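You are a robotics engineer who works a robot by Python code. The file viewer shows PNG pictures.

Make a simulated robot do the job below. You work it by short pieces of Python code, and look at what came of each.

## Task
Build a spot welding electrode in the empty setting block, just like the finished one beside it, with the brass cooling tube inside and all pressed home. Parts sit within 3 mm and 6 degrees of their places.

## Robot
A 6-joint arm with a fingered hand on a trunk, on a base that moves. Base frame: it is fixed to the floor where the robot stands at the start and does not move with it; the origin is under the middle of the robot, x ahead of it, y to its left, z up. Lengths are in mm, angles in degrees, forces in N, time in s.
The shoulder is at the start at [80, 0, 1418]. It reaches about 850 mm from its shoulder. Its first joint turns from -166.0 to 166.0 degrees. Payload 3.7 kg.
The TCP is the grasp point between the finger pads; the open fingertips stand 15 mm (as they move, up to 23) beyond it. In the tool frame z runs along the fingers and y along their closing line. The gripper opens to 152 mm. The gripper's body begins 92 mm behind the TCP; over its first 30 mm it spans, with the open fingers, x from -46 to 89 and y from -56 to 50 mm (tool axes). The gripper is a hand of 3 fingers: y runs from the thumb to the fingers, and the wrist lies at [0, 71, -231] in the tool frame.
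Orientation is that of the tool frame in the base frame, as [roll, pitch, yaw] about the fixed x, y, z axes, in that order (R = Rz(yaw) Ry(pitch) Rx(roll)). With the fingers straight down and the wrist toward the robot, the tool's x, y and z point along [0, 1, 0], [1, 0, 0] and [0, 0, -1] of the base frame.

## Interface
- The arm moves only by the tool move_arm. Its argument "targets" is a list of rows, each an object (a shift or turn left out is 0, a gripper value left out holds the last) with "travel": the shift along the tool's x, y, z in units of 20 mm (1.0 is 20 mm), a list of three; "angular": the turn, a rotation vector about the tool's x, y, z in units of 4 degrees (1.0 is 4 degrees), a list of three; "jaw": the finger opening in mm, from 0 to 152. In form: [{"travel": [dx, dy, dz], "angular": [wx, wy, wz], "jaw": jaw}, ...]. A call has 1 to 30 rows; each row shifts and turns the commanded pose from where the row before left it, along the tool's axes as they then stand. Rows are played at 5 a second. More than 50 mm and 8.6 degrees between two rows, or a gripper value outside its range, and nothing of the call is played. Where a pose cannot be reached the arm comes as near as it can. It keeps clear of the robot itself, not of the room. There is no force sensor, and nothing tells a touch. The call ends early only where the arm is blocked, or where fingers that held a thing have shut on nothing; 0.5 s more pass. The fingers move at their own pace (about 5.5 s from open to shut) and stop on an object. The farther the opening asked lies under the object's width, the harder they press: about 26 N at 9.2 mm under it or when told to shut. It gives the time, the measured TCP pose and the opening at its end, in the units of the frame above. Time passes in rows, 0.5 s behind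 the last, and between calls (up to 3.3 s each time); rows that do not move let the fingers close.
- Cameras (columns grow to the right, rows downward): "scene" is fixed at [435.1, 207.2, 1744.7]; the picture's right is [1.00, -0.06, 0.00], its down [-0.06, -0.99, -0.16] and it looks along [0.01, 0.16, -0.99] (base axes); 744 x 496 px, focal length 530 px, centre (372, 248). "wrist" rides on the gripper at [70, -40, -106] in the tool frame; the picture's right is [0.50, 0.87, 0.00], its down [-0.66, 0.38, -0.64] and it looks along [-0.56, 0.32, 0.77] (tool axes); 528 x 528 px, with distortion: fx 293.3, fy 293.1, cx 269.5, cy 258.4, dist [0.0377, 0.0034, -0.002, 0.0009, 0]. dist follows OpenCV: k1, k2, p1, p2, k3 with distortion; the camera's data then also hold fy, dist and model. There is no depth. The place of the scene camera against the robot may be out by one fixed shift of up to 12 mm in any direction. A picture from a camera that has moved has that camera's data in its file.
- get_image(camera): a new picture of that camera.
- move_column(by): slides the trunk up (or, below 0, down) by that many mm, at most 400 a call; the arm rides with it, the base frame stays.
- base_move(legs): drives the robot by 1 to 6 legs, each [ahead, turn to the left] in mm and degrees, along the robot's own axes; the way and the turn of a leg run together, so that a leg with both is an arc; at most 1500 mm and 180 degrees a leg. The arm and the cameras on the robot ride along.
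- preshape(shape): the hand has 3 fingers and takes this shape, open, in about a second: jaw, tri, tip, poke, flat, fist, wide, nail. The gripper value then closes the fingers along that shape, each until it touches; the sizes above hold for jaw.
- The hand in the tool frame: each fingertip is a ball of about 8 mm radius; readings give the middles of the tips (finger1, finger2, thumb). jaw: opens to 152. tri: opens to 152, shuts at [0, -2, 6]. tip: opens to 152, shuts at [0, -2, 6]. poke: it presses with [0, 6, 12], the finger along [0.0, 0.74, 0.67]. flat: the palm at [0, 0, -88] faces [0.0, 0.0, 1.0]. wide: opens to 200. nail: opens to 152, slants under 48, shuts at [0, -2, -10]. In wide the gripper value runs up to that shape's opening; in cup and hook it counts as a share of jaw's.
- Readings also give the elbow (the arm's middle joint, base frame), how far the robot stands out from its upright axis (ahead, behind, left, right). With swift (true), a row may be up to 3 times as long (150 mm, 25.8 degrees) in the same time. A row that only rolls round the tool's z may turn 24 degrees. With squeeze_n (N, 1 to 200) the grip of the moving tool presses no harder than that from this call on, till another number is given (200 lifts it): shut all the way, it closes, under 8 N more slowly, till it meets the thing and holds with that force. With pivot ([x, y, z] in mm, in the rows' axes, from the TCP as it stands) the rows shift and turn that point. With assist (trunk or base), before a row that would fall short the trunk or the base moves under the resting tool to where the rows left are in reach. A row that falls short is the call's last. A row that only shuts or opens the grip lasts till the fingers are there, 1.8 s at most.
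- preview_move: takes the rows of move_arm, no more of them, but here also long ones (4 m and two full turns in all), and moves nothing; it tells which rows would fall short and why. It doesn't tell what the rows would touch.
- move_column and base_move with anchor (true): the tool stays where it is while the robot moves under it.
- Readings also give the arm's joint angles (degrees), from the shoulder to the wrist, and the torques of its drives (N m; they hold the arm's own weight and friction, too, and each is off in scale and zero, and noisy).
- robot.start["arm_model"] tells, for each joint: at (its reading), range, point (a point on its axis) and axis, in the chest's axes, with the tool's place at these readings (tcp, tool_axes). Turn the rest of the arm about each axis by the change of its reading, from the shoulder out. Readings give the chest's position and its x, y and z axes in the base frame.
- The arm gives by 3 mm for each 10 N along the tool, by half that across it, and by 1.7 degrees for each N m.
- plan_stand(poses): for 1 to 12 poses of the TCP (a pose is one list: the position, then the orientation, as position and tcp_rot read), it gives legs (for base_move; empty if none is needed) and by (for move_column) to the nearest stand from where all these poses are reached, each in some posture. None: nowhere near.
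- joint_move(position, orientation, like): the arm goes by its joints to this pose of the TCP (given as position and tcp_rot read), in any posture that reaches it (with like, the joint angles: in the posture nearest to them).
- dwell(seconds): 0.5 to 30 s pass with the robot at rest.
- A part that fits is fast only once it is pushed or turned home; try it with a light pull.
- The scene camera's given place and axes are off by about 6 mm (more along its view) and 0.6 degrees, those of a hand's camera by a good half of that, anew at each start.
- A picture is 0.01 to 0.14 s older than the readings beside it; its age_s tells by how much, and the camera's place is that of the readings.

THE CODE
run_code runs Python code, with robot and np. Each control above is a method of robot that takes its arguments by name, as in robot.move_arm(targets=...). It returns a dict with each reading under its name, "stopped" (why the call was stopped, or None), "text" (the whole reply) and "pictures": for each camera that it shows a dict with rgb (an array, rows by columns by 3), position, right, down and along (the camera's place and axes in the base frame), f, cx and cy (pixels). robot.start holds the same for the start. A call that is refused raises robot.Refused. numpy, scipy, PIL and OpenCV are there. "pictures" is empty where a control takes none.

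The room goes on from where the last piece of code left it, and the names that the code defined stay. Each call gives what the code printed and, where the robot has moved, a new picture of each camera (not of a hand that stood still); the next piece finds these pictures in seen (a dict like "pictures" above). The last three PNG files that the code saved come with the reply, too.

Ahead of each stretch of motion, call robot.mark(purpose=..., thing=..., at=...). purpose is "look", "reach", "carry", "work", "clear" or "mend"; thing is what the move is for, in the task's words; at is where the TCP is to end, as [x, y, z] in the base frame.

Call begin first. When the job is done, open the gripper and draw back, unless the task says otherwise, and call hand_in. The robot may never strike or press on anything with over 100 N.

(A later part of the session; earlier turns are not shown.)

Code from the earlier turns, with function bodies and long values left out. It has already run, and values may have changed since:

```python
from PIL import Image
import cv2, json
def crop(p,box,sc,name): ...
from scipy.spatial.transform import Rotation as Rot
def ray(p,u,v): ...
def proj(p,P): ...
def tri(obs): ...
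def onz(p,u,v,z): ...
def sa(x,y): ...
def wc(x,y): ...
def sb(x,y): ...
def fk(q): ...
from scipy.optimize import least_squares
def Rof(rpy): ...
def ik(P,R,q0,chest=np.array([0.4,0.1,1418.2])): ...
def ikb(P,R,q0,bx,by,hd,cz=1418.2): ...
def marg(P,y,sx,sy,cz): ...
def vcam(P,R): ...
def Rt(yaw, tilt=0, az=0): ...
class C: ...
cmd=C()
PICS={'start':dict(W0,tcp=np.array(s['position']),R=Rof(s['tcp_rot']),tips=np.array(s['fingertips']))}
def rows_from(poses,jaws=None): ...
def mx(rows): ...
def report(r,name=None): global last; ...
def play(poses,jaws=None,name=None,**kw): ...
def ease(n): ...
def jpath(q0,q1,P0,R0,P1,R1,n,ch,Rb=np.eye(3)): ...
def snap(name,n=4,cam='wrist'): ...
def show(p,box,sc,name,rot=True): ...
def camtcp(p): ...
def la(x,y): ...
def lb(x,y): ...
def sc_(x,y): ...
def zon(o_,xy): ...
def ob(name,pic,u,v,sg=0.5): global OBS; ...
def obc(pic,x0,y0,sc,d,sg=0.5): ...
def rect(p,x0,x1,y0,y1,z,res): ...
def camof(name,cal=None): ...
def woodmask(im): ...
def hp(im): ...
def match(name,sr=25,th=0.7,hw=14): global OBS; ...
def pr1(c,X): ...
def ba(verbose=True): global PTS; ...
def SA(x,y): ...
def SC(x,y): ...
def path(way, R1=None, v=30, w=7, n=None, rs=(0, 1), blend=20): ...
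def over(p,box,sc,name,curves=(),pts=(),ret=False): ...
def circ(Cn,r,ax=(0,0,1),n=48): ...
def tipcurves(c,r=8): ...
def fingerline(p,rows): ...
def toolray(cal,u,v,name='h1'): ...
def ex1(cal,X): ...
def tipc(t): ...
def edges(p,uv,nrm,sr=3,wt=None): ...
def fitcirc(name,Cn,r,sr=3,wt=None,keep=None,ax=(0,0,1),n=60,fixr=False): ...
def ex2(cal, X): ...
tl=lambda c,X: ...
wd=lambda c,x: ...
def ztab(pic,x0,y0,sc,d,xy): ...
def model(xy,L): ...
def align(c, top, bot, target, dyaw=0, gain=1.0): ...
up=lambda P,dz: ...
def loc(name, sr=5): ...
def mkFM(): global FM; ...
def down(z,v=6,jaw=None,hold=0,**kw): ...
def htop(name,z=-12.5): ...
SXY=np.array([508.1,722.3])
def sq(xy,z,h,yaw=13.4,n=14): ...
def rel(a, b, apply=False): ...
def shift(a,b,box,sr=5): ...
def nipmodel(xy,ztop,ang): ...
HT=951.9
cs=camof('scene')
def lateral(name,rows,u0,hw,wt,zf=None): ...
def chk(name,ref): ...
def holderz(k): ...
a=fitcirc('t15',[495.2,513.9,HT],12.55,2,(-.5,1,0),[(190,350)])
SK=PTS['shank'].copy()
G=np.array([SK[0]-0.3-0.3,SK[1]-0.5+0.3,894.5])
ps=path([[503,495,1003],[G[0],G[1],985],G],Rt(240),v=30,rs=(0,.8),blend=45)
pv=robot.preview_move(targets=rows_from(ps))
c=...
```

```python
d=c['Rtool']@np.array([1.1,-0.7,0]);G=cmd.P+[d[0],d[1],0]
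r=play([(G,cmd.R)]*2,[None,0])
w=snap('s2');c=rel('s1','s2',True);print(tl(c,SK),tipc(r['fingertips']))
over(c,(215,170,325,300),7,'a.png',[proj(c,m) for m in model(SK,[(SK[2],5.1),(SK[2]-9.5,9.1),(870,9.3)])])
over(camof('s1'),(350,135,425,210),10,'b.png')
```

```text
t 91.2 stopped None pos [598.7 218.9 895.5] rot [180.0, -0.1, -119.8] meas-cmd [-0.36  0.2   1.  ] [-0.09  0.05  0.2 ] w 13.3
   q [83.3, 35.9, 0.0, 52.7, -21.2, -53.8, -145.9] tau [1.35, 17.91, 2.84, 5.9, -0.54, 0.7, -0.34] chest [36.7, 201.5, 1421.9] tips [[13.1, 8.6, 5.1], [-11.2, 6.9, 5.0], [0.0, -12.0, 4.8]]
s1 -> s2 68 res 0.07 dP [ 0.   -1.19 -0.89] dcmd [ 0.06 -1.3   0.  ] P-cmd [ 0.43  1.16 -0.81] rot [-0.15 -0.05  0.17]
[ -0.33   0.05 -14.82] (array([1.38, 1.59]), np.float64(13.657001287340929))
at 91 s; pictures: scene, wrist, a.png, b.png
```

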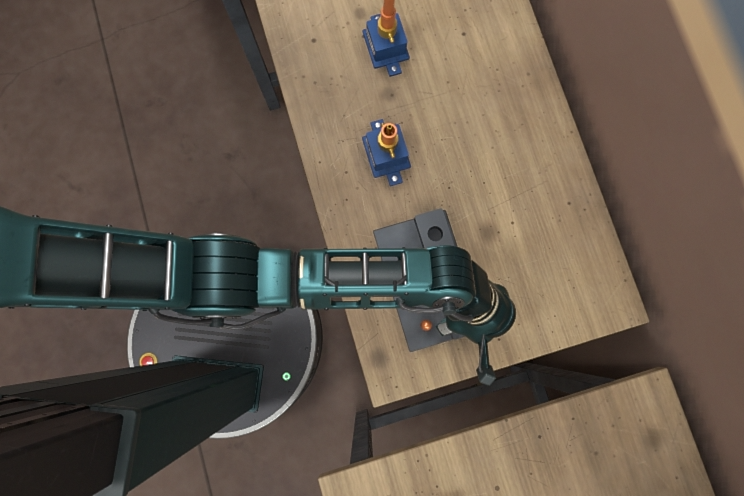

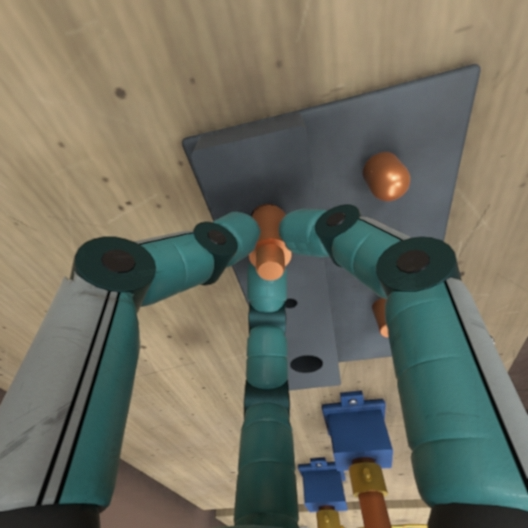

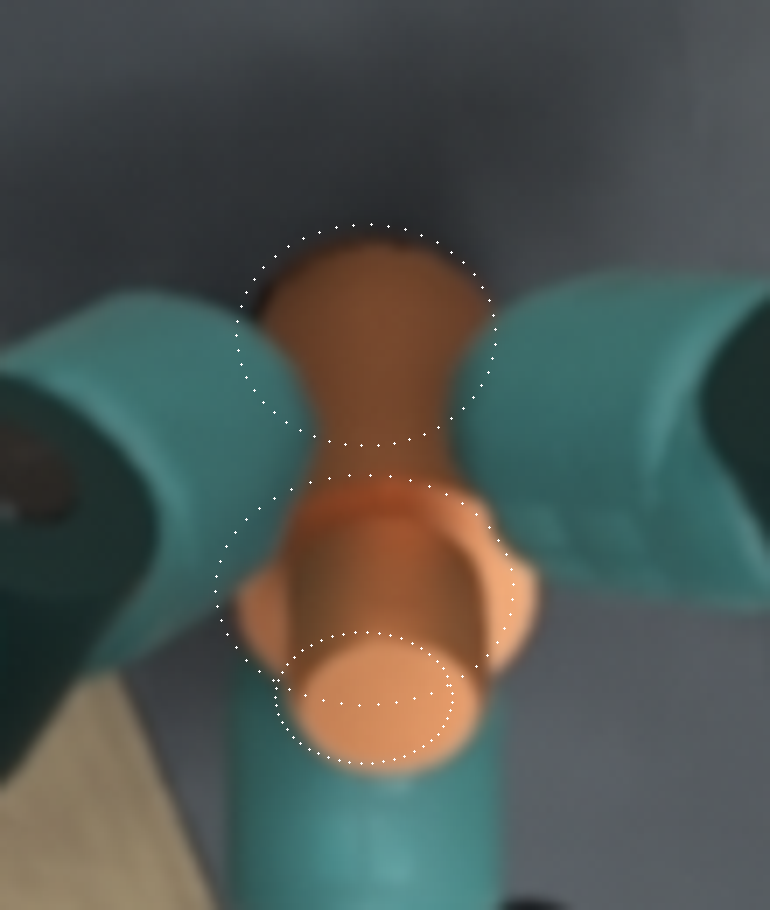

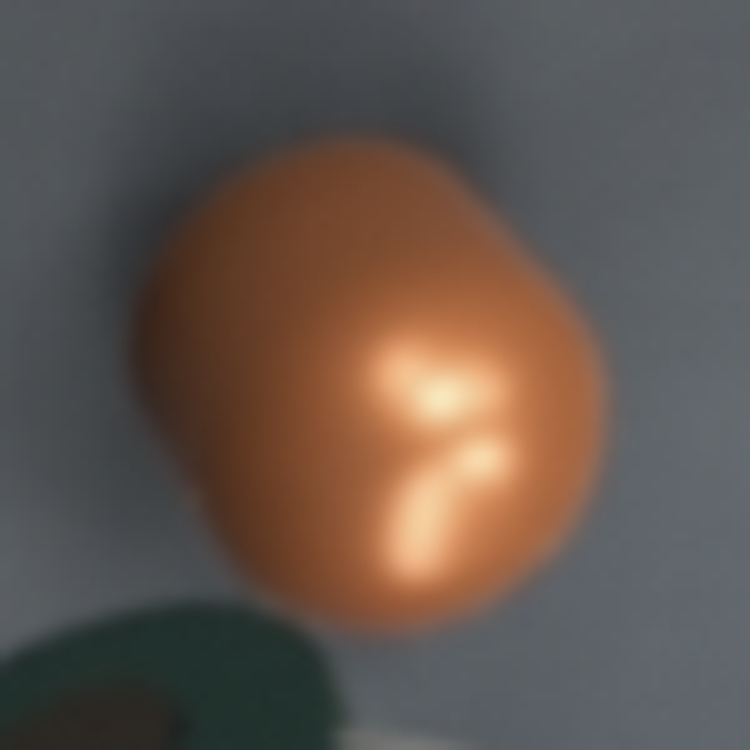

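```python
AX0=np.array([495.25,513.9])
robot.mark(purpose="carry",thing="copper shank over the tube into the holder",at=[AX0[0],AX0[1],974])
P0=cmd.P.copy()
ps=path([[P0[0],P0[1],975],[AX0[0]+18,AX0[1]-50,1030],[AX0[0]+1,AX0[1]+.3,1019]],Rt(255),v=27,rs=(.2,.95),blend=45)
pv=robot.preview_move(targets=rows_from(ps));print(len(ps),pv['text'])
if 'every row' in pv['text']:
    r=play(ps)
    w=snap('s3');loc('s3');c=rel('t15','s3',True)
    S=snap('scene_s3',6,'scene')
    Image.fromarray(np.hstack([over(c,(225,140,315,290),7,'',[proj(c,circ([*AX0,HT],12.55))],ret=True),over(c,(225,140,315,290),7,'',ret=True)])).save('a.png')
    over(camof('scene_s3'),(370,95,410,150),18,'b.png',[proj(cs,circ([*AX0,HT],12.55))])
```

```text
20 every row is in reach
fingertips at the last pose, as now bent (base frame): [[483.0, 504.0, 1014.0], [491.0, 528.0, 1014.0], [507.0, 512.0, 1014.0]]
t 95.7 stopped None pos [ 494.4  514.7 1019.7] rot [179.9, 0.0, -105.1] meas-cmd [-1.85  0.5   0.7 ] [ 0.03  0.1  -0.1 ] w 14.0
   q [46.6, 32.0, 0.0, 87.7, -29.0, -90.7, -139.0] tau [1.69, 16.04, 3.37, 5.49, -0.63, 0.65, -0.29] chest [36.5, 201.6, 1421.9] tips [[13.1, 8.6, 5.1], [-11.2, 6.9, 5.0], [0.0, -12.0, 4.8]]
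s3 matches 22 shift [ 1.11 -0.66]
s3 P [ 495.34  513.95 1018.84] P-cmd [-0.91 -0.25 -0.16] rot [ 0.04  0.01 -0.17]
t15 -> s3 87 res 0.05 dP [-0.45  1.06 27.27] dcmd [-0.05  0.9  27.  ] P-cmd [-1.04  0.07 -0.42] rot [ 0.01  0.01 -0.2 ]
at 96 s; pictures: scene, wrist, a.png, b.png
```

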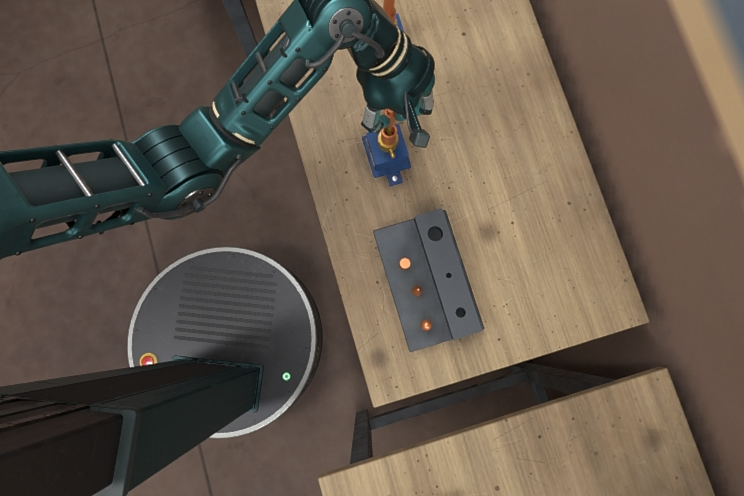

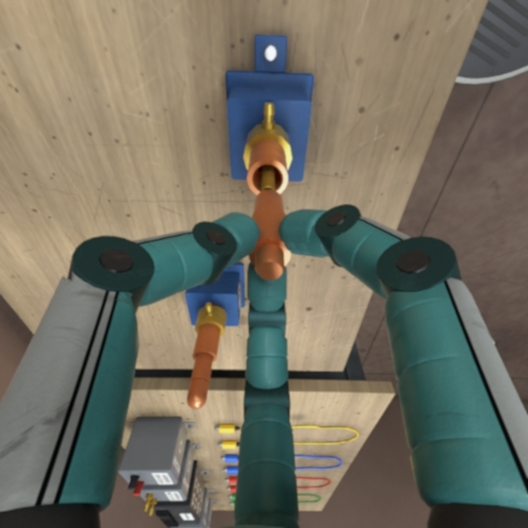

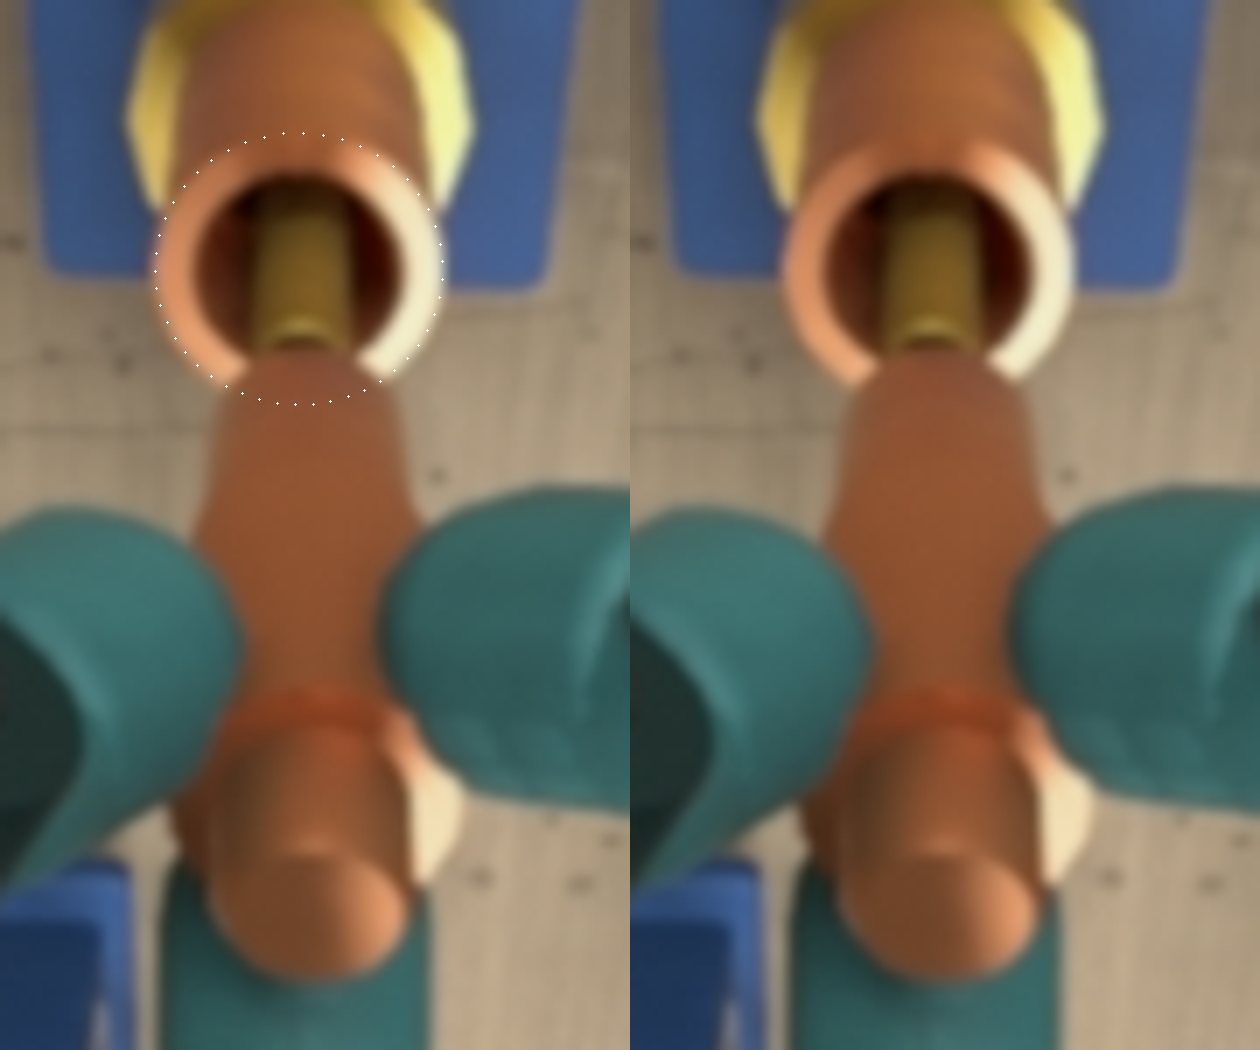

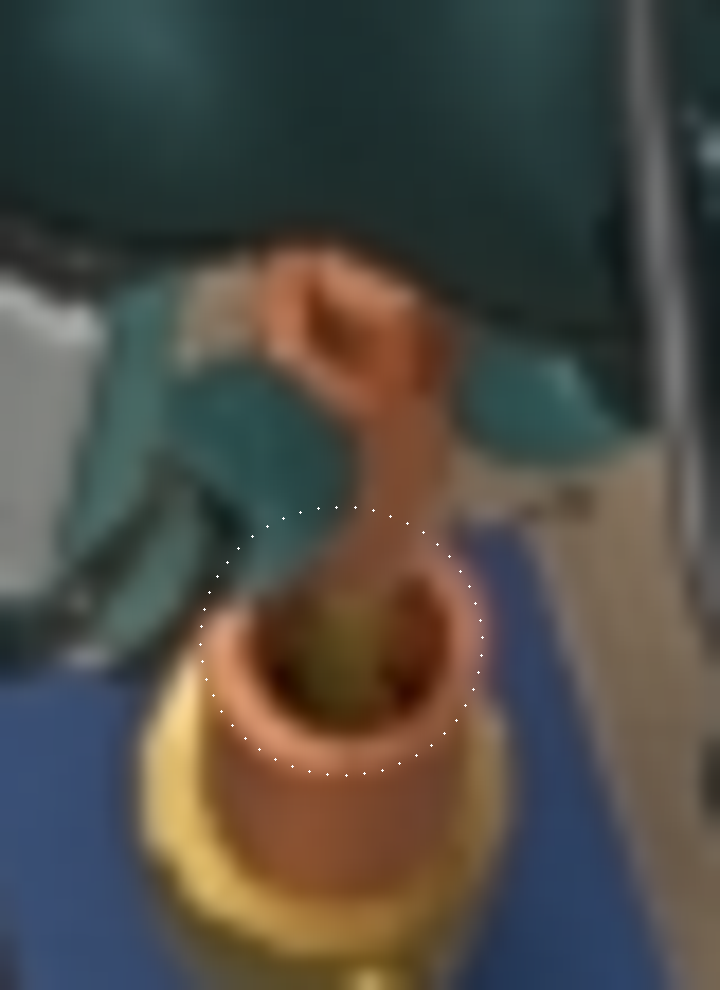

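```python
LAT=np.array([.5,.866,0]);AL=np.array([-.866,.5,0])
c1,c2=camof('s1'),camof('s2')
a=fitcirc('s1',SK,5.2,1.5,(-1,0,0),[(40,140),(220,320)]);print('s1 top',a[:2]);SK1=a[0]
a=fitcirc('s2',onz(c2,270,270.7,SK[2]),5.2,1.5,(-1,0,0),[(40,140),(220,320)]);t2=tl(c2,a[0]);print('s2 top',t2,a[1],'upright would be',tl(c2,SK1))
a=fitcirc('s3',wd(c,t2),a[1],1.5,(-1,.5,0),[(200,340)],fixr=True);t3=tl(c,a[0]);print('s3 top',t3,t3@LAT,t3@AL)
for k,v in(('s1',200),('s2',204)):
    cc=camof(k);E,_=edges(cc,np.array([[267.5,v]]),np.array([[0,-1.]]),2,(-1,0,0));X=onz(cc,*E[0],871.5);print(k,E,X,tl(cc,X)@AL)
print(lateral('s3',[199,202,205,208],268.5,14,(-1,1,1)))
print(lateral('s3',[215,216],268.7,16.5,(-1,1,1)))
E,_=edges(c,np.array([[268.,189.7]]),np.array([[0,-1.]]),1.5,(-1,0,0));print(E,[tl(c,onz(c,*E[0],c['P'][2]-z))@AL for z in(41,43.2)])
a1=fitcirc('s3',[*AX0,HT],9.1,2,(.3,1,1),[(310,230)],n=90);print('socket',a1[:2],tl(c,a1[0]),tl(c,a1[0])@LAT,tl(c,a1[0])@AL)
a1=fitcirc('t15',[*AX0,HT],9.1,2,(.3,1,1),[(310,230)],n=90);print('socket t15',a1[:2])
a1=fitcirc('t15',[*AX0,968.4],3.85,1.5,(0,0,1),[(200,340)],fixr=True);print('tube t15',a1[:2])
print(c['P'])
```

```text
s1 top (array([599.57, 220.5 , 908.51]), np.float64(5.145591376406273))
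s2 top [ -0.23   1.66 -14.82] 5.204815144941538 upright would be [ -0.57   0.23 -14.82]
s3 top [ -0.3    1.44 -14.82] 1.096498007056984 0.9784249624586854
s1 [[267.5  200.33]] [599.32 211.07 871.5 ] -9.909860870347877
s2 [[267.5  204.39]] [599.3  211.57 871.5 ] -8.227434152849618
[[199.   268.64  26.13   0.86  42.42   7.22]
 [202.   268.58  27.16   0.82  39.12   7.38]
 [205.   268.45  27.96   0.75  35.93   7.48]
 [208.   268.54  28.61   0.79  32.82   7.54]]
[[215.   268.45  32.46   0.73  25.93   8.27]
 [216.   268.26  32.44   0.63  24.98   8.22]]
[[268.   189.76]] [np.float64(-6.269449399284499), np.float64(-5.143296904272358)]
socket (array([495.29, 513.98, 951.9 ]), np.float64(9.147196651490058)) [ 0.27 -0.16 66.68] -0.0029697225796141854 -0.31908960080694104
socket t15 (array([494.93, 513.95, 951.9 ]), np.float64(9.229797334279239))
tube t15 (array([494.82, 513.62, 968.4 ]), np.float64(3.85))
[ 495.21  514.27 1018.58]
at 96 s; pictures: none, as the robot has not moved
```

```python
stop_=1.1*LAT+1.0*AL+[0,0,-14.8];sbot=.78*LAT+1.15*AL+[0,0,43.2]
Pn,Rn=align(c,stop_,sbot,[495.1,513.9,972],0,0.8)
print(Pn,Rot.from_matrix(Rn).as_euler('xyz',degrees=True))
r=play([(up(Pn,d),Rn) for d in(1,-1.5,-4,-7,-11)])
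BOXS=(252,258,288,284)
c,dz=chk('s4','s3');sh=shift('s3','s4',BOXS);print(sh)
if dz<1.8 and abs(sh[1])<.7:
    r=down(979,7);c,dz=chk('s5','s3');print(shift('s3','s5',BOXS),c['P'])
over(c,(225,140,315,290),7,'a.png',[proj(c,circ([*AX0,HT],12.55))])
```

```text
[ 497.35  513.05 1015.62] [ 179.85   -0.24 -105.  ]
t 97.2 stopped None pos [ 495.3  513.8 1004.4] rot [179.9, 0.0, -105.1] meas-cmd [-2.05  0.75 -0.22] [ 0.21 -0.11 -0.1 ] w 14.0
   q [46.7, 31.1, 0.0, 85.9, -28.9, -88.3, -137.8] tau [1.88, 15.91, 3.27, 6.04, -0.68, 0.56, -0.27] chest [36.5, 201.6, 1421.9] tips [[13.1, 8.6, 5.1], [-11.2, 6.9, 5.0], [0.0, -12.0, 4.8]]
s3 -> s4 106 res 0.06 dP [  0.58  -0.94 -14.77] dcmd [  1.1   -1.15 -14.38] P-cmd [-1.55  0.28 -0.82] rot [ 0.2  -0.19 -0.2 ]
[-0.21 -0.18  0.99]
t 98.7 stopped None pos [495.9 513.8 978.1] rot [179.9, 0.0, -105.1] meas-cmd [-1.45  0.75 -0.9 ] [ 0.21 -0.11 -0.1 ] w 14.0
   q [46.8, 29.7, 0.0, 82.5, -29.0, -84.1, -135.6] tau [1.3, 15.72, 2.91, 5.78, -0.69, 0.48, -0.32] chest [36.6, 201.6, 1421.9] tips [[13.1, 6.6, 5.6], [-11.2, 6.9, 5.0], [0.0, -12.0, 4.8]]
s3 -> s5 90 res 0.08 dP [  1.04  -1.44 -40.48] dcmd [  1.1   -1.15 -40.  ] P-cmd [-1.09 -0.22 -0.9 ] rot [ 0.2  -0.19 -0.18]
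[-0.22 -0.37  0.99] [496.25 512.83 978.1 ]
at 99 s; pictures: scene, wrist, a.png
```

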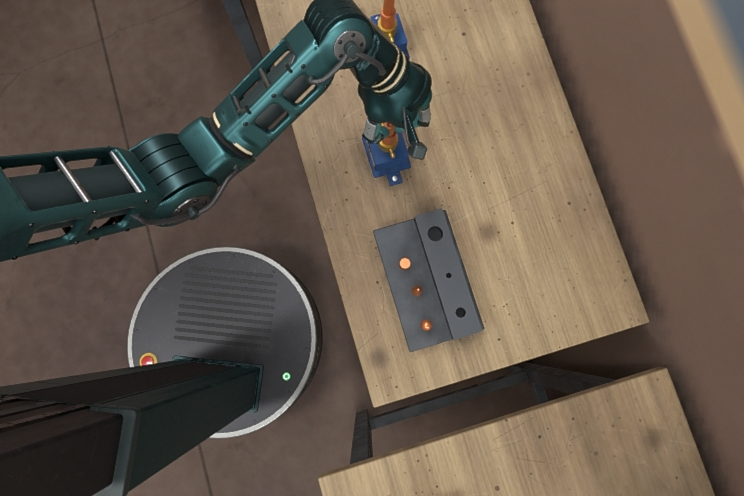

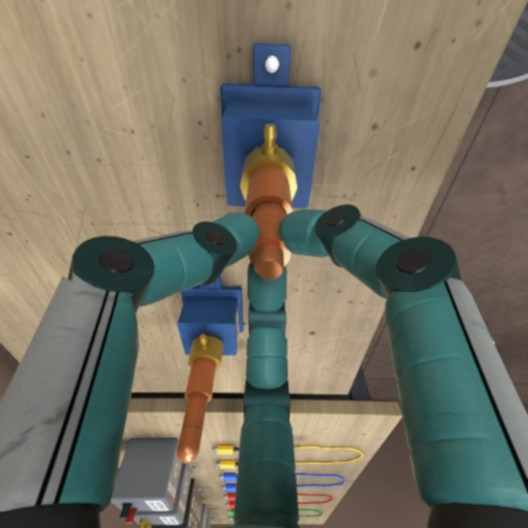

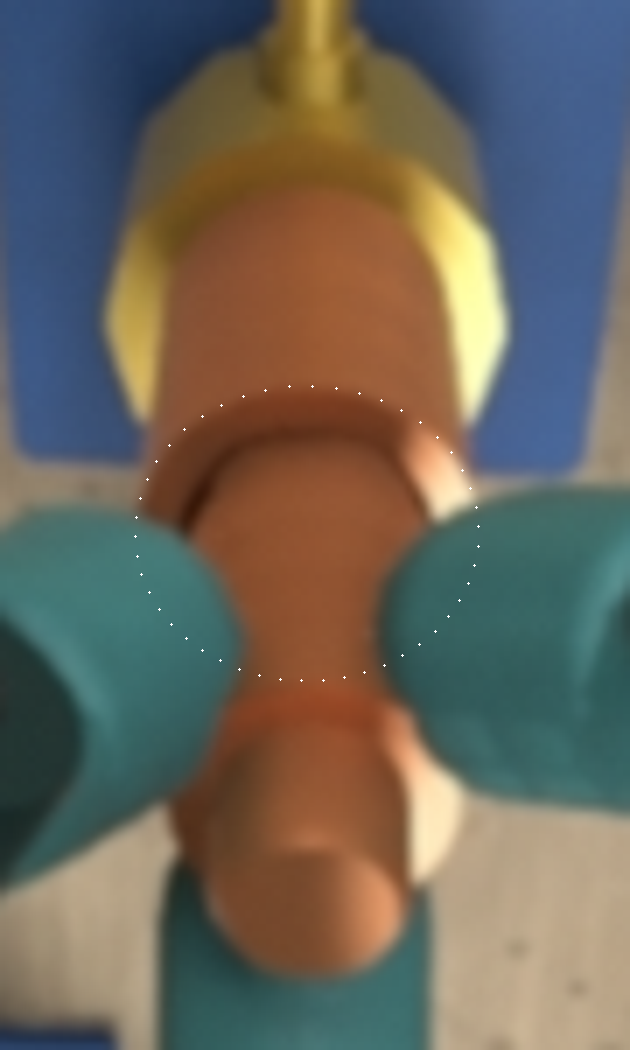

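```python
robot.mark(purpose="work",thing="press the copper shank home in the holder",at=[float(cmd.P[0]),float(cmd.P[1]),974])
x,y=cmd.P[0]-0.5,cmd.P[1]
def sst(k):
    c=camof(k);sh=shift('s5',k,BOXS,8);print('   ',k,'tcp z',c['P'][2].round(2),'shift',sh,'shoulder z',(c['P'][2]+5.3+sh[1]/1.55).round(2),'F',((c['P'][2]-PICS[k]['cP'][2]+.5)/.3).round(0),'holder',holderz(k)[2].round(2))
sst('s5')
r=play([(np.array([x,y,z]),cmd.R) for z in(976,973,970.5)]);chk('s6','s5');sst('s6')
r=play([(np.array([x-.5,y,z]),cmd.R) for z in(967,964,962,962,962)]);chk('s7','s5');sst('s7')
c=camof('s5');ML=[(HT-34,12.55),(HT,12.55),(980,9),(995,9)]
Image.fromarray(np.hstack([over(camof(k),b,8,'',[proj(camof(k),m) for m in model(SXY,ML)] if o else [],ret=True) for k,b in(('s5',(165,330,230,470)),) for o in(1,0)])).save('a.png')
```

```text
s5 tcp z 978.1 shift [ 0.01 -0.    1.  ] shoulder z 983.4 F -1.0 holder 952.44
t 99.8 stopped None pos [495.8 515.6 973.6] rot [-180.0, 0.1, -105.1] meas-cmd [-1.05  2.55  3.1 ] [ 0.28 -0.23 -0.1 ] w 15.5
   q [46.7, 29.5, 0.0, 81.6, -29.2, -83.1, -134.8] tau [1.55, 10.66, 3.56, 3.62, -0.32, 0.14, -0.24] chest [35.8, 201.2, 1422.0] tips [[13.1, 6.6, 5.6], [-11.2, 6.9, 5.0], [0.0, -12.0, 4.8]]
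s5 -> s6 133 res 0.06 dP [-0.24  0.7  -4.65] dcmd [-0.5  0.  -8.5] P-cmd [-0.83  0.48  2.95] rot [ 0.32 -0.41 -0.21]
    s6 tcp z 973.45 shift [-0.26  1.88  0.98] shoulder z 979.96 F 11.0 holder 952.33
t 101.3 stopped None pos [495.9 514.1 972.7] rot [-179.8, 0.1, -104.8] meas-cmd [-0.45  1.05 10.7 ] [ 0.23 -0.43  0.2 ] w 16.1
   q [46.7, 29.6, 0.0, 80.8, -29.2, -82.2, -134.9] tau [1.68, 6.11, 2.99, -0.05, 0.07, -0.28, -0.3] chest [32.8, 199.4, 1422.4] tips [[13.1, 6.6, 5.6], [-11.2, 6.9, 5.0], [0.4, -12.3, 4.3]]
s5 -> s7 132 res 0.06 dP [ 0.01  0.56 -6.76] dcmd [ -1.   0. -17.] P-cmd [-0.08  0.34  9.34] rot [ 0.21 -0.61  0.17]
    s7 tcp z 971.34 shift [-0.19  5.85  0.96] shoulder z 980.41 F 33.0 holder 952.47
at 101 s; pictures: scene, wrist, a.png
```

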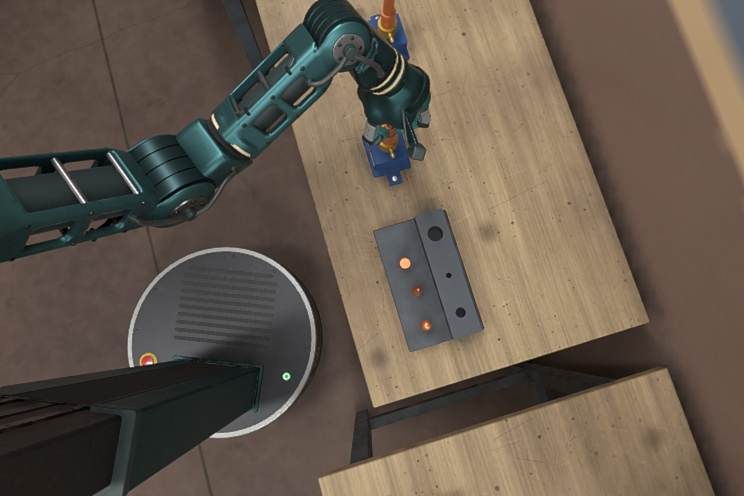

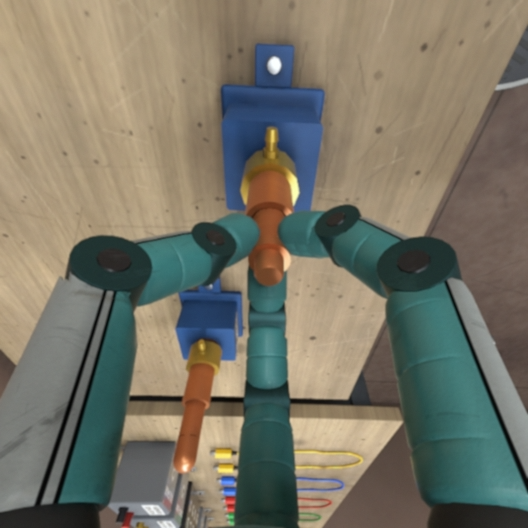

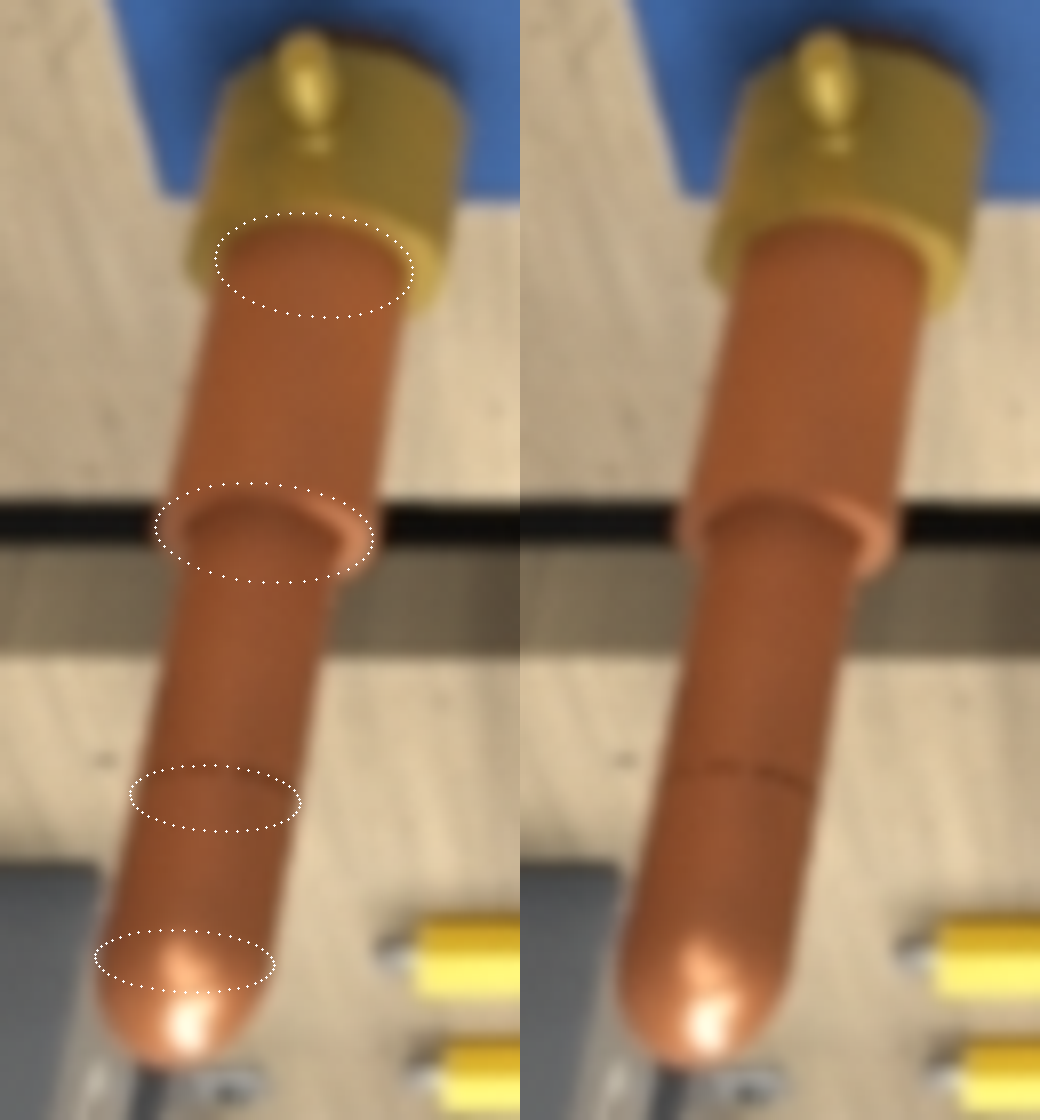

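```python
robot.mark(purpose="work",thing="light pull on the copper shank",at=[float(x),float(y),976])
r=play(path([[x,y,976]],v=6));c,_=chk('s8','s5');sst('s8')
Image.fromarray(np.hstack([over(camof(k),(230,115,310,295),6,'',[proj(camof(k),m) for m in model(AX0,[(HT,12.55),(HT-34,12.55),(989.5,5.2)])],ret=True) for k in('s6','s7','s8')])).save('a.png')
```

```text
t 102.6 stopped None pos [494.6 513.2 974.5] rot [179.8, -0.5, -104.8] meas-cmd [-2.25  0.15 -1.5 ] [-0.24  0.11  0.2 ] w 15.7
   q [46.7, 29.6, 0.0, 81.7, -29.1, -83.6, -135.7] tau [1.63, 17.91, 3.04, 6.52, -0.83, 0.84, -0.3] chest [35.4, 201.3, 1421.6] tips [[13.1, 6.6, 5.6], [-11.2, 6.9, 5.0], [-0.2, -13.0, 5.5]]
s5 -> s8 131 res 0.06 dP [-0.74  0.02 -4.95] dcmd [-0.5  0.  -3. ] P-cmd [-1.34 -0.2  -2.85] rot [-0.22  0.09  0.23]
    s8 tcp z 973.15 shift [-0.51  2.37  0.97] shoulder z 979.98 F -8.0 holder 952.59
at 103 s; pictures: scene, wrist, a.png
```

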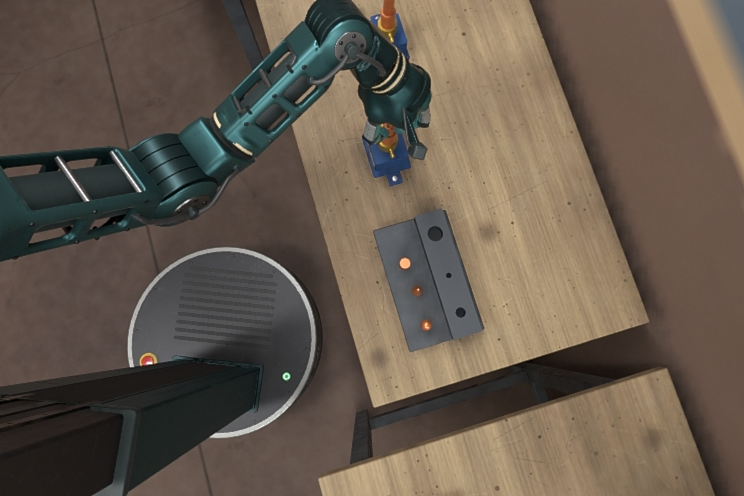

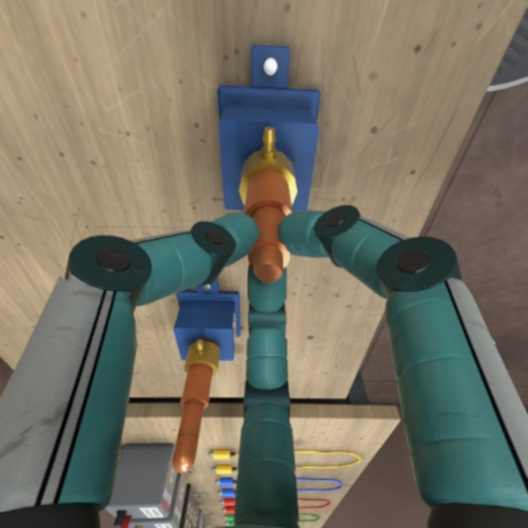

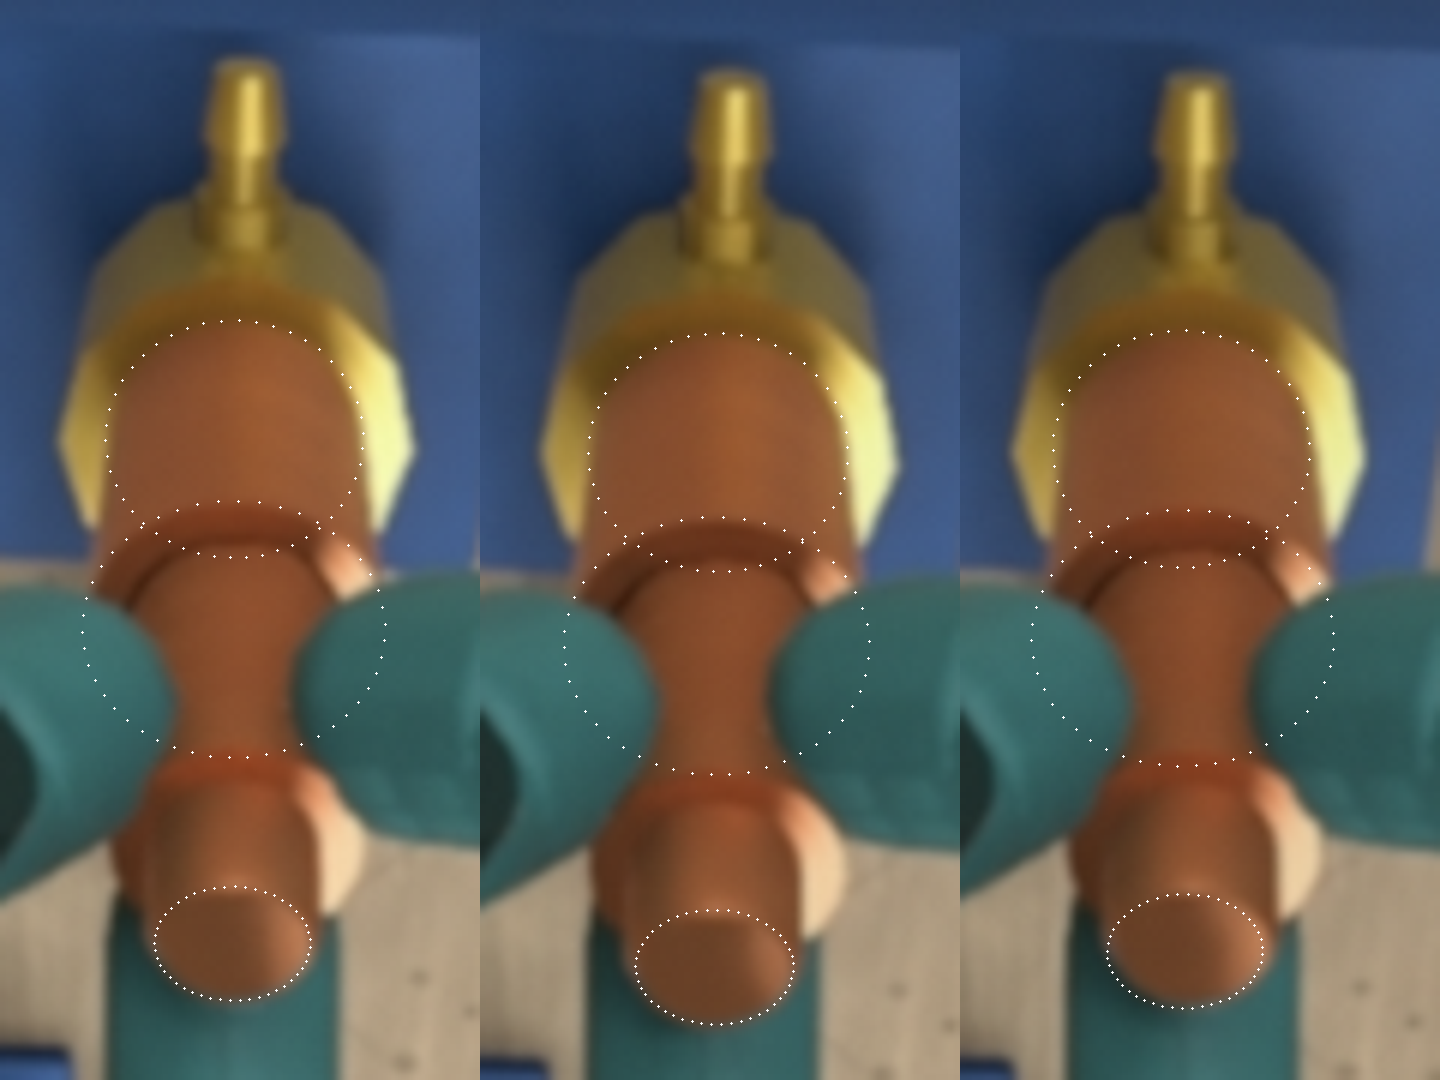

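```python
r=play([(np.array([x,y,978.]),cmd.R)]);c,_=chk('s9','s5');sst('s9')
```

```text
t 103.9 stopped None pos [495.7 513.1 975.3] rot [179.8, -0.4, -104.8] meas-cmd [-1.15  0.05 -2.7 ] [-0.15  0.09  0.2 ] w 15.7
   q [46.7, 29.8, 0.0, 81.8, -29.0, -83.7, -135.8] tau [1.75, 18.88, 3.08, 7.88, -0.86, 0.83, -0.35] chest [35.4, 201.4, 1421.7] tips [[13.1, 6.6, 5.6], [-11.2, 6.9, 5.0], [-0.2, -13.0, 5.5]]
s5 -> s9 134 res 0.05 dP [ 0.03  0.42 -2.87] dcmd [-0.5  0.  -1. ] P-cmd [-0.56  0.2  -2.77] rot [-0.16  0.07  0.24]
    s9 tcp z 975.23 shift [-0.72  2.54  0.97] shoulder z 982.17 F -8.0 holder 954.49
at 104 s; pictures: scene, wrist
```

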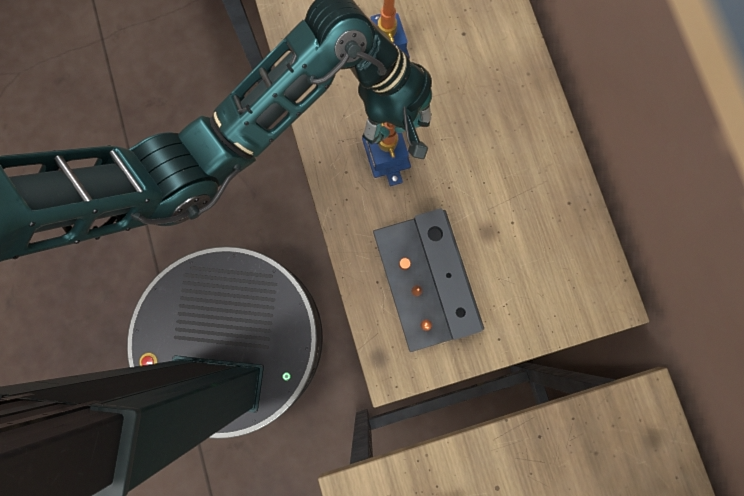

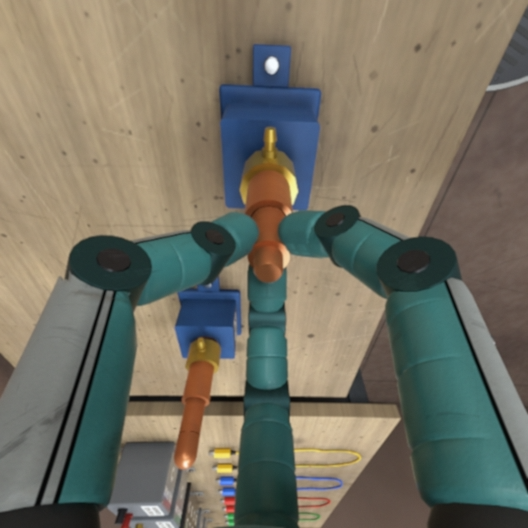

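```python
def capsil(c,xy,z0,z1,r,n=48):
    Cn=np.array([xy[0],xy[1],z1]);d=Cn-c['position'];L=np.linalg.norm(d)
    uv=np.vstack([proj(c,circ([xy[0],xy[1],z0],r,n=n)),proj(c,circ(Cn-d/L*r*r/L,r*np.sqrt(1-r*r/L/L),d,n))])
    return cv2.convexHull(uv.astype(np.float32))[:,0].astype(float)
def capfit(pics,x0,wt=(-1,0,.7)):
    x=np.array(x0,float)
    for it in range(3):
        EE={}
        for k in pics:
            c=camof(k);uv=capsil(c,x[:2],*x[2:]);tg=np.roll(uv,-1,0)-np.roll(uv,1,0);nr=np.c_[tg[:,1],-tg[:,0]];nr/=np.linalg.norm(nr,axis=1)[:,None];nr*=np.sign(((uv-uv.mean(0))*nr).sum(1))[:,None]
            ok=uv[:,1]>5;EE[k]=(c,edges(c,uv[ok],nr[ok],3 if it<2 else 1.5,wt)[0])
        def f(x):
            return np.concatenate([[cv2.pointPolygonTest(h,(float(e[0]),float(e[1])),True) for e in E] for c,E in EE.values() for h in [capsil(c,x[:2],*x[2:],n=90).astype(np.float32)]])
        rr=least_squares(f,x,loss='cauchy',f_scale=.3,diff_step=None,jac=lambda x:np.array([(f(x+.05*e)-f(x-.05*e))/.1 for e in np.eye(5)]).T);x=rr.x
    return x,np.median(np.abs(rr.fun))
X0=tri([(cs,426,324.7),(camof('s1'),390,177)])[0];print(X0)
CX,e=capfit(['s1','s2','t2','t1','scene'],[X0[0],X0[1],848,863,9]);print(CX,e)
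a=over(camof('s1'),(350,135,425,210),8,'',[capsil(camof('s1'),CX[:2],*CX[2:])],ret=True)
b=over(camof('s8'),(235,110,310,185),8,'',[proj(camof('s8'),m) for m in nipmodel([495,513.9],HT,283.5)[:2]],ret=True)
d=over(camof('s8'),(165,305,240,380),8,'',[proj(camof('s8'),m) for m in nipmodel([507.6,722.3],HT,283.5)[:2]+model([507.6,722.3],[(HT-34,12.55)])],ret=True)
Image.fromarray(np.hstack([a,b,d])).save('a.png')
```

```text
[541.39 202.46 864.79]
[541.46 202.87 850.24 865.05   8.7 ] 0.20706260817553895
at 104 s; pictures: a.png
```

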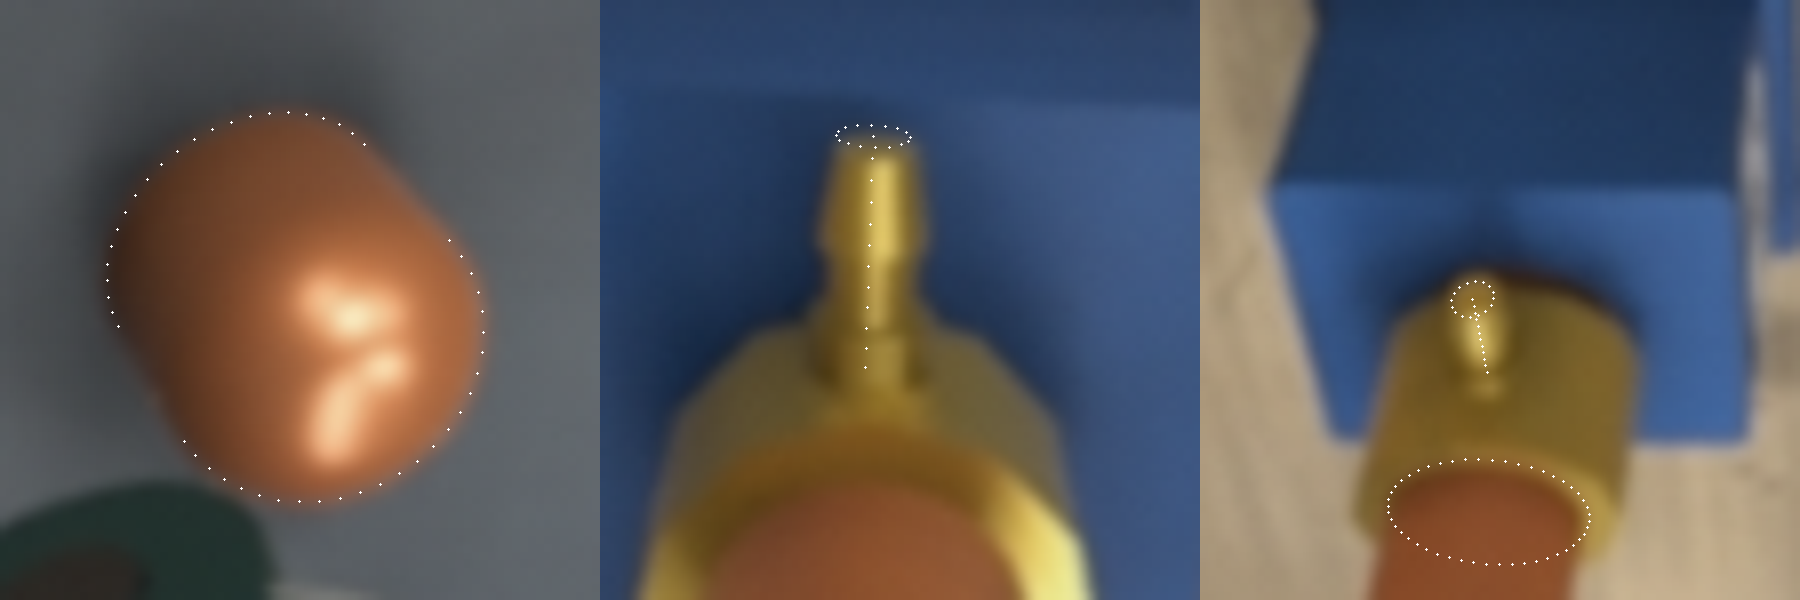

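```python
robot.mark(purpose="work",thing="seat holder and shank in the setting block again",at=[float(x),float(y),972])
r=play([(np.array([x,y,z]),cmd.R) for z in(974,969,968,972.5)])
robot.mark(purpose="clear",thing="copper shank",at=[float(x),float(y),1015])
r=play([(cmd.P.copy(),cmd.R)],31)
G=np.array([541.8,200.8,866.6])
robot.mark(purpose="reach",thing="dome cap",at=G.tolist())
ps=path([[x,y,1030],[G[0],G[1],965],G],Rt(240),v=30,rs=(0.12,.8),blend=30)
pv=robot.preview_move(targets=rows_from(ps));print(len(ps),pv['text']);print(np.array([p for p,_ in ps[:7]]))
if 'every row' in pv['text']:
    r=play(ps)
    w=snap('c1');loc('c1');c=rel('s2','c1',True);print(tl(c,[CX[0],CX[1],CX[2]]))
    over(c,(215,170,325,300),7,'a.png',[capsil(c,CX[:2],*CX[2:])])
```

```text
t 105.4 stopped None pos [495.4 513.  973.2] rot [179.9, -0.3, -104.7] meas-cmd [-1.45 -0.05  0.7 ] [-0.08 -0.03  0.3 ] w 15.8
   q [46.8, 29.6, 0.0, 81.4, -29.0, -83.2, -135.5] tau [1.29, 14.45, 3.31, 5.06, -0.68, 0.48, -0.37] chest [35.5, 200.8, 1422.3] tips [[12.9, 7.0, 5.2], [-11.2, 6.9, 5.0], [-0.2, -13.0, 5.5]]
t 106.6 stopped None pos [494.4 512.4 971.7] rot [179.8, -0.5, -104.8] meas-cmd [-2.45 -0.65 -0.8 ] [-0.24  0.11  0.2 ] w 31.6
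   q [46.8, 29.6, 0.0, 81.3, -29.0, -83.1, -135.5] tau [1.77, 15.13, 3.16, 5.69, -0.59, 0.55, -0.31] chest [35.3, 200.5, 1422.3] tips [[19.9, 11.2, 5.7], [-21.4, 11.4, 5.8], [0.3, -23.3, 6.8]]
21 every row is in reach
fingertips at the last pose, as now bent (base frame): [[520.0, 189.0, 861.0], [540.0, 225.0, 861.0], [560.0, 190.0, 861.0]]
[[ 496.85  513.05  975.25]
 [ 496.85  513.05  983.51]
 [ 496.85  513.05  997.27]
 [ 497.32  509.75 1016.02]
 [ 500.38  488.48 1024.67]
 [ 504.4   460.6  1019.08]
 [ 508.43  432.58 1013.25]]
t 111.3 stopped None pos [540.3 202.  866.7] rot [-179.9, 0.1, -120.1] meas-cmd [-1.5  1.2  0.1] [ 0.04 -0.14 -0.1 ] w 31.7
   q [86.1, 23.9, 0.0, 68.0, -18.7, -55.8, -150.0] tau [2.06, 14.05, 3.13, 6.04, -0.51, 0.83, -0.29] chest [35.5, 200.5, 1422.3] tips [[20.0, 11.8, 6.4], [-21.4, 11.4, 5.8], [0.3, -23.3, 6.8]]
c1 matches 29 shift [ 0.63 -0.75]
c1 P [541.57 200.32 867.79] P-cmd [-0.23 -0.48  1.19] rot [-0.04 -0.16 -0.09]
s2 -> c1 19 res 0.11 dP [-57.52 -18.31 -26.3 ] dcmd [-57.26 -17.9  -27.9 ] P-cmd [0.17 0.75 0.8 ] rot [-0.05 -0.19 -0.11]
[-0.87  1.16 17.15]
at 111 s; pictures: scene, wrist, a.png
```

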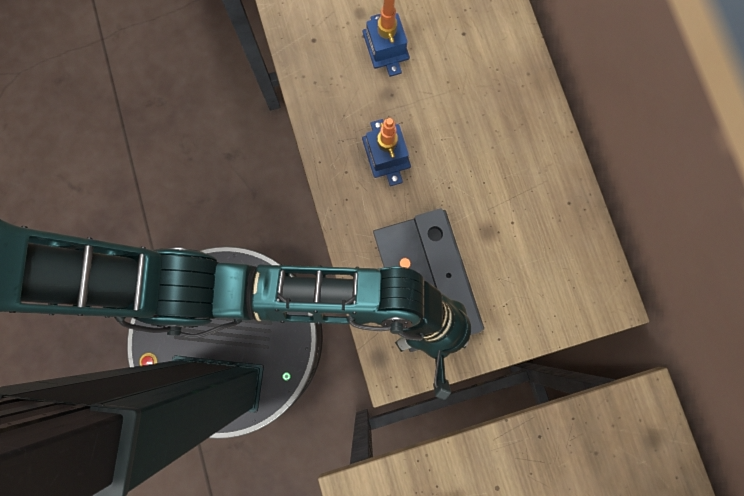

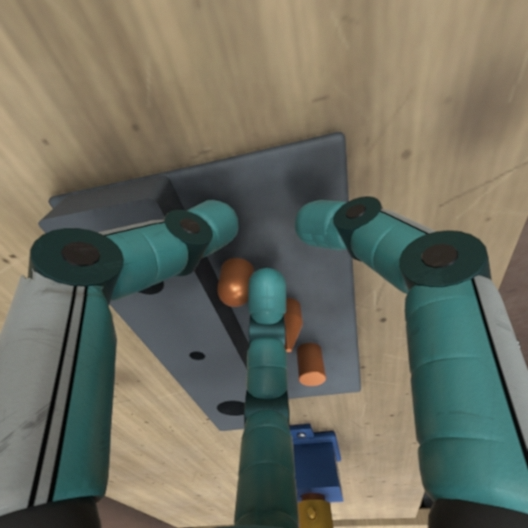

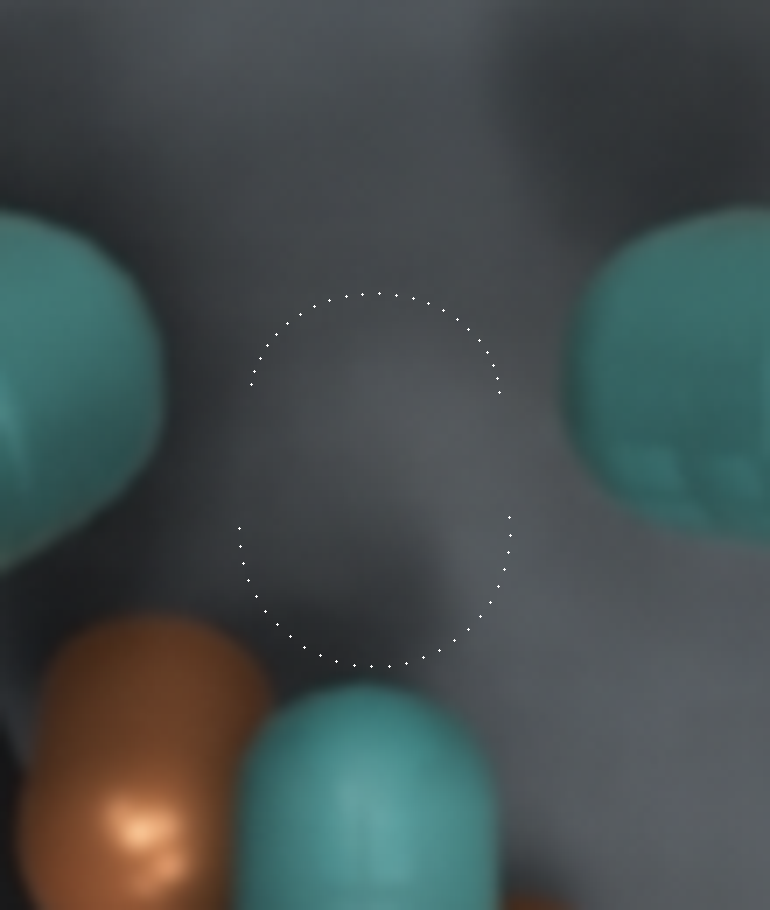

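```python
X0=onz(c,234,288,865);print(X0)
x_=np.array([X0[0],X0[1],*CX[2:]])
over(c,(190,240,340,400),7,'a.png',[capsil(c,x_[:2],*x_[2:]),proj(c,circ(PTS['point'],1.5)),proj(c,circ([*PTS['point'][:2],850.2],9)),proj(c,circ(PTS['flat'],9)),proj(c,circ([*PTS['flat'][:2],850.2],9))])
print(np.array([p for p,_ in ps[10:]]))
S=snap('scene_c1',6,'scene')
over(camof('scene_c1'),(355,105,425,190),9,'b.png',[proj(cs,m) for m in nipmodel(AX0,HT,283.4)+[circ([*AX0,989.5],5.2)]])
```

```text
[558.84 230.44 865.  ]
[[524.56 320.53 989.92]
 [528.6  292.51 984.09]
 [532.63 264.5  978.26]
 [536.66 236.48 972.43]
 [540.41 210.44 961.59]
 [541.8  200.81 935.4 ]
 [541.8  200.8  910.63]
 [541.8  200.8  891.37]
 [541.8  200.8  877.61]
 [541.8  200.8  869.35]
 [541.8  200.8  866.6 ]]
at 111 s; pictures: a.png, b.png
```

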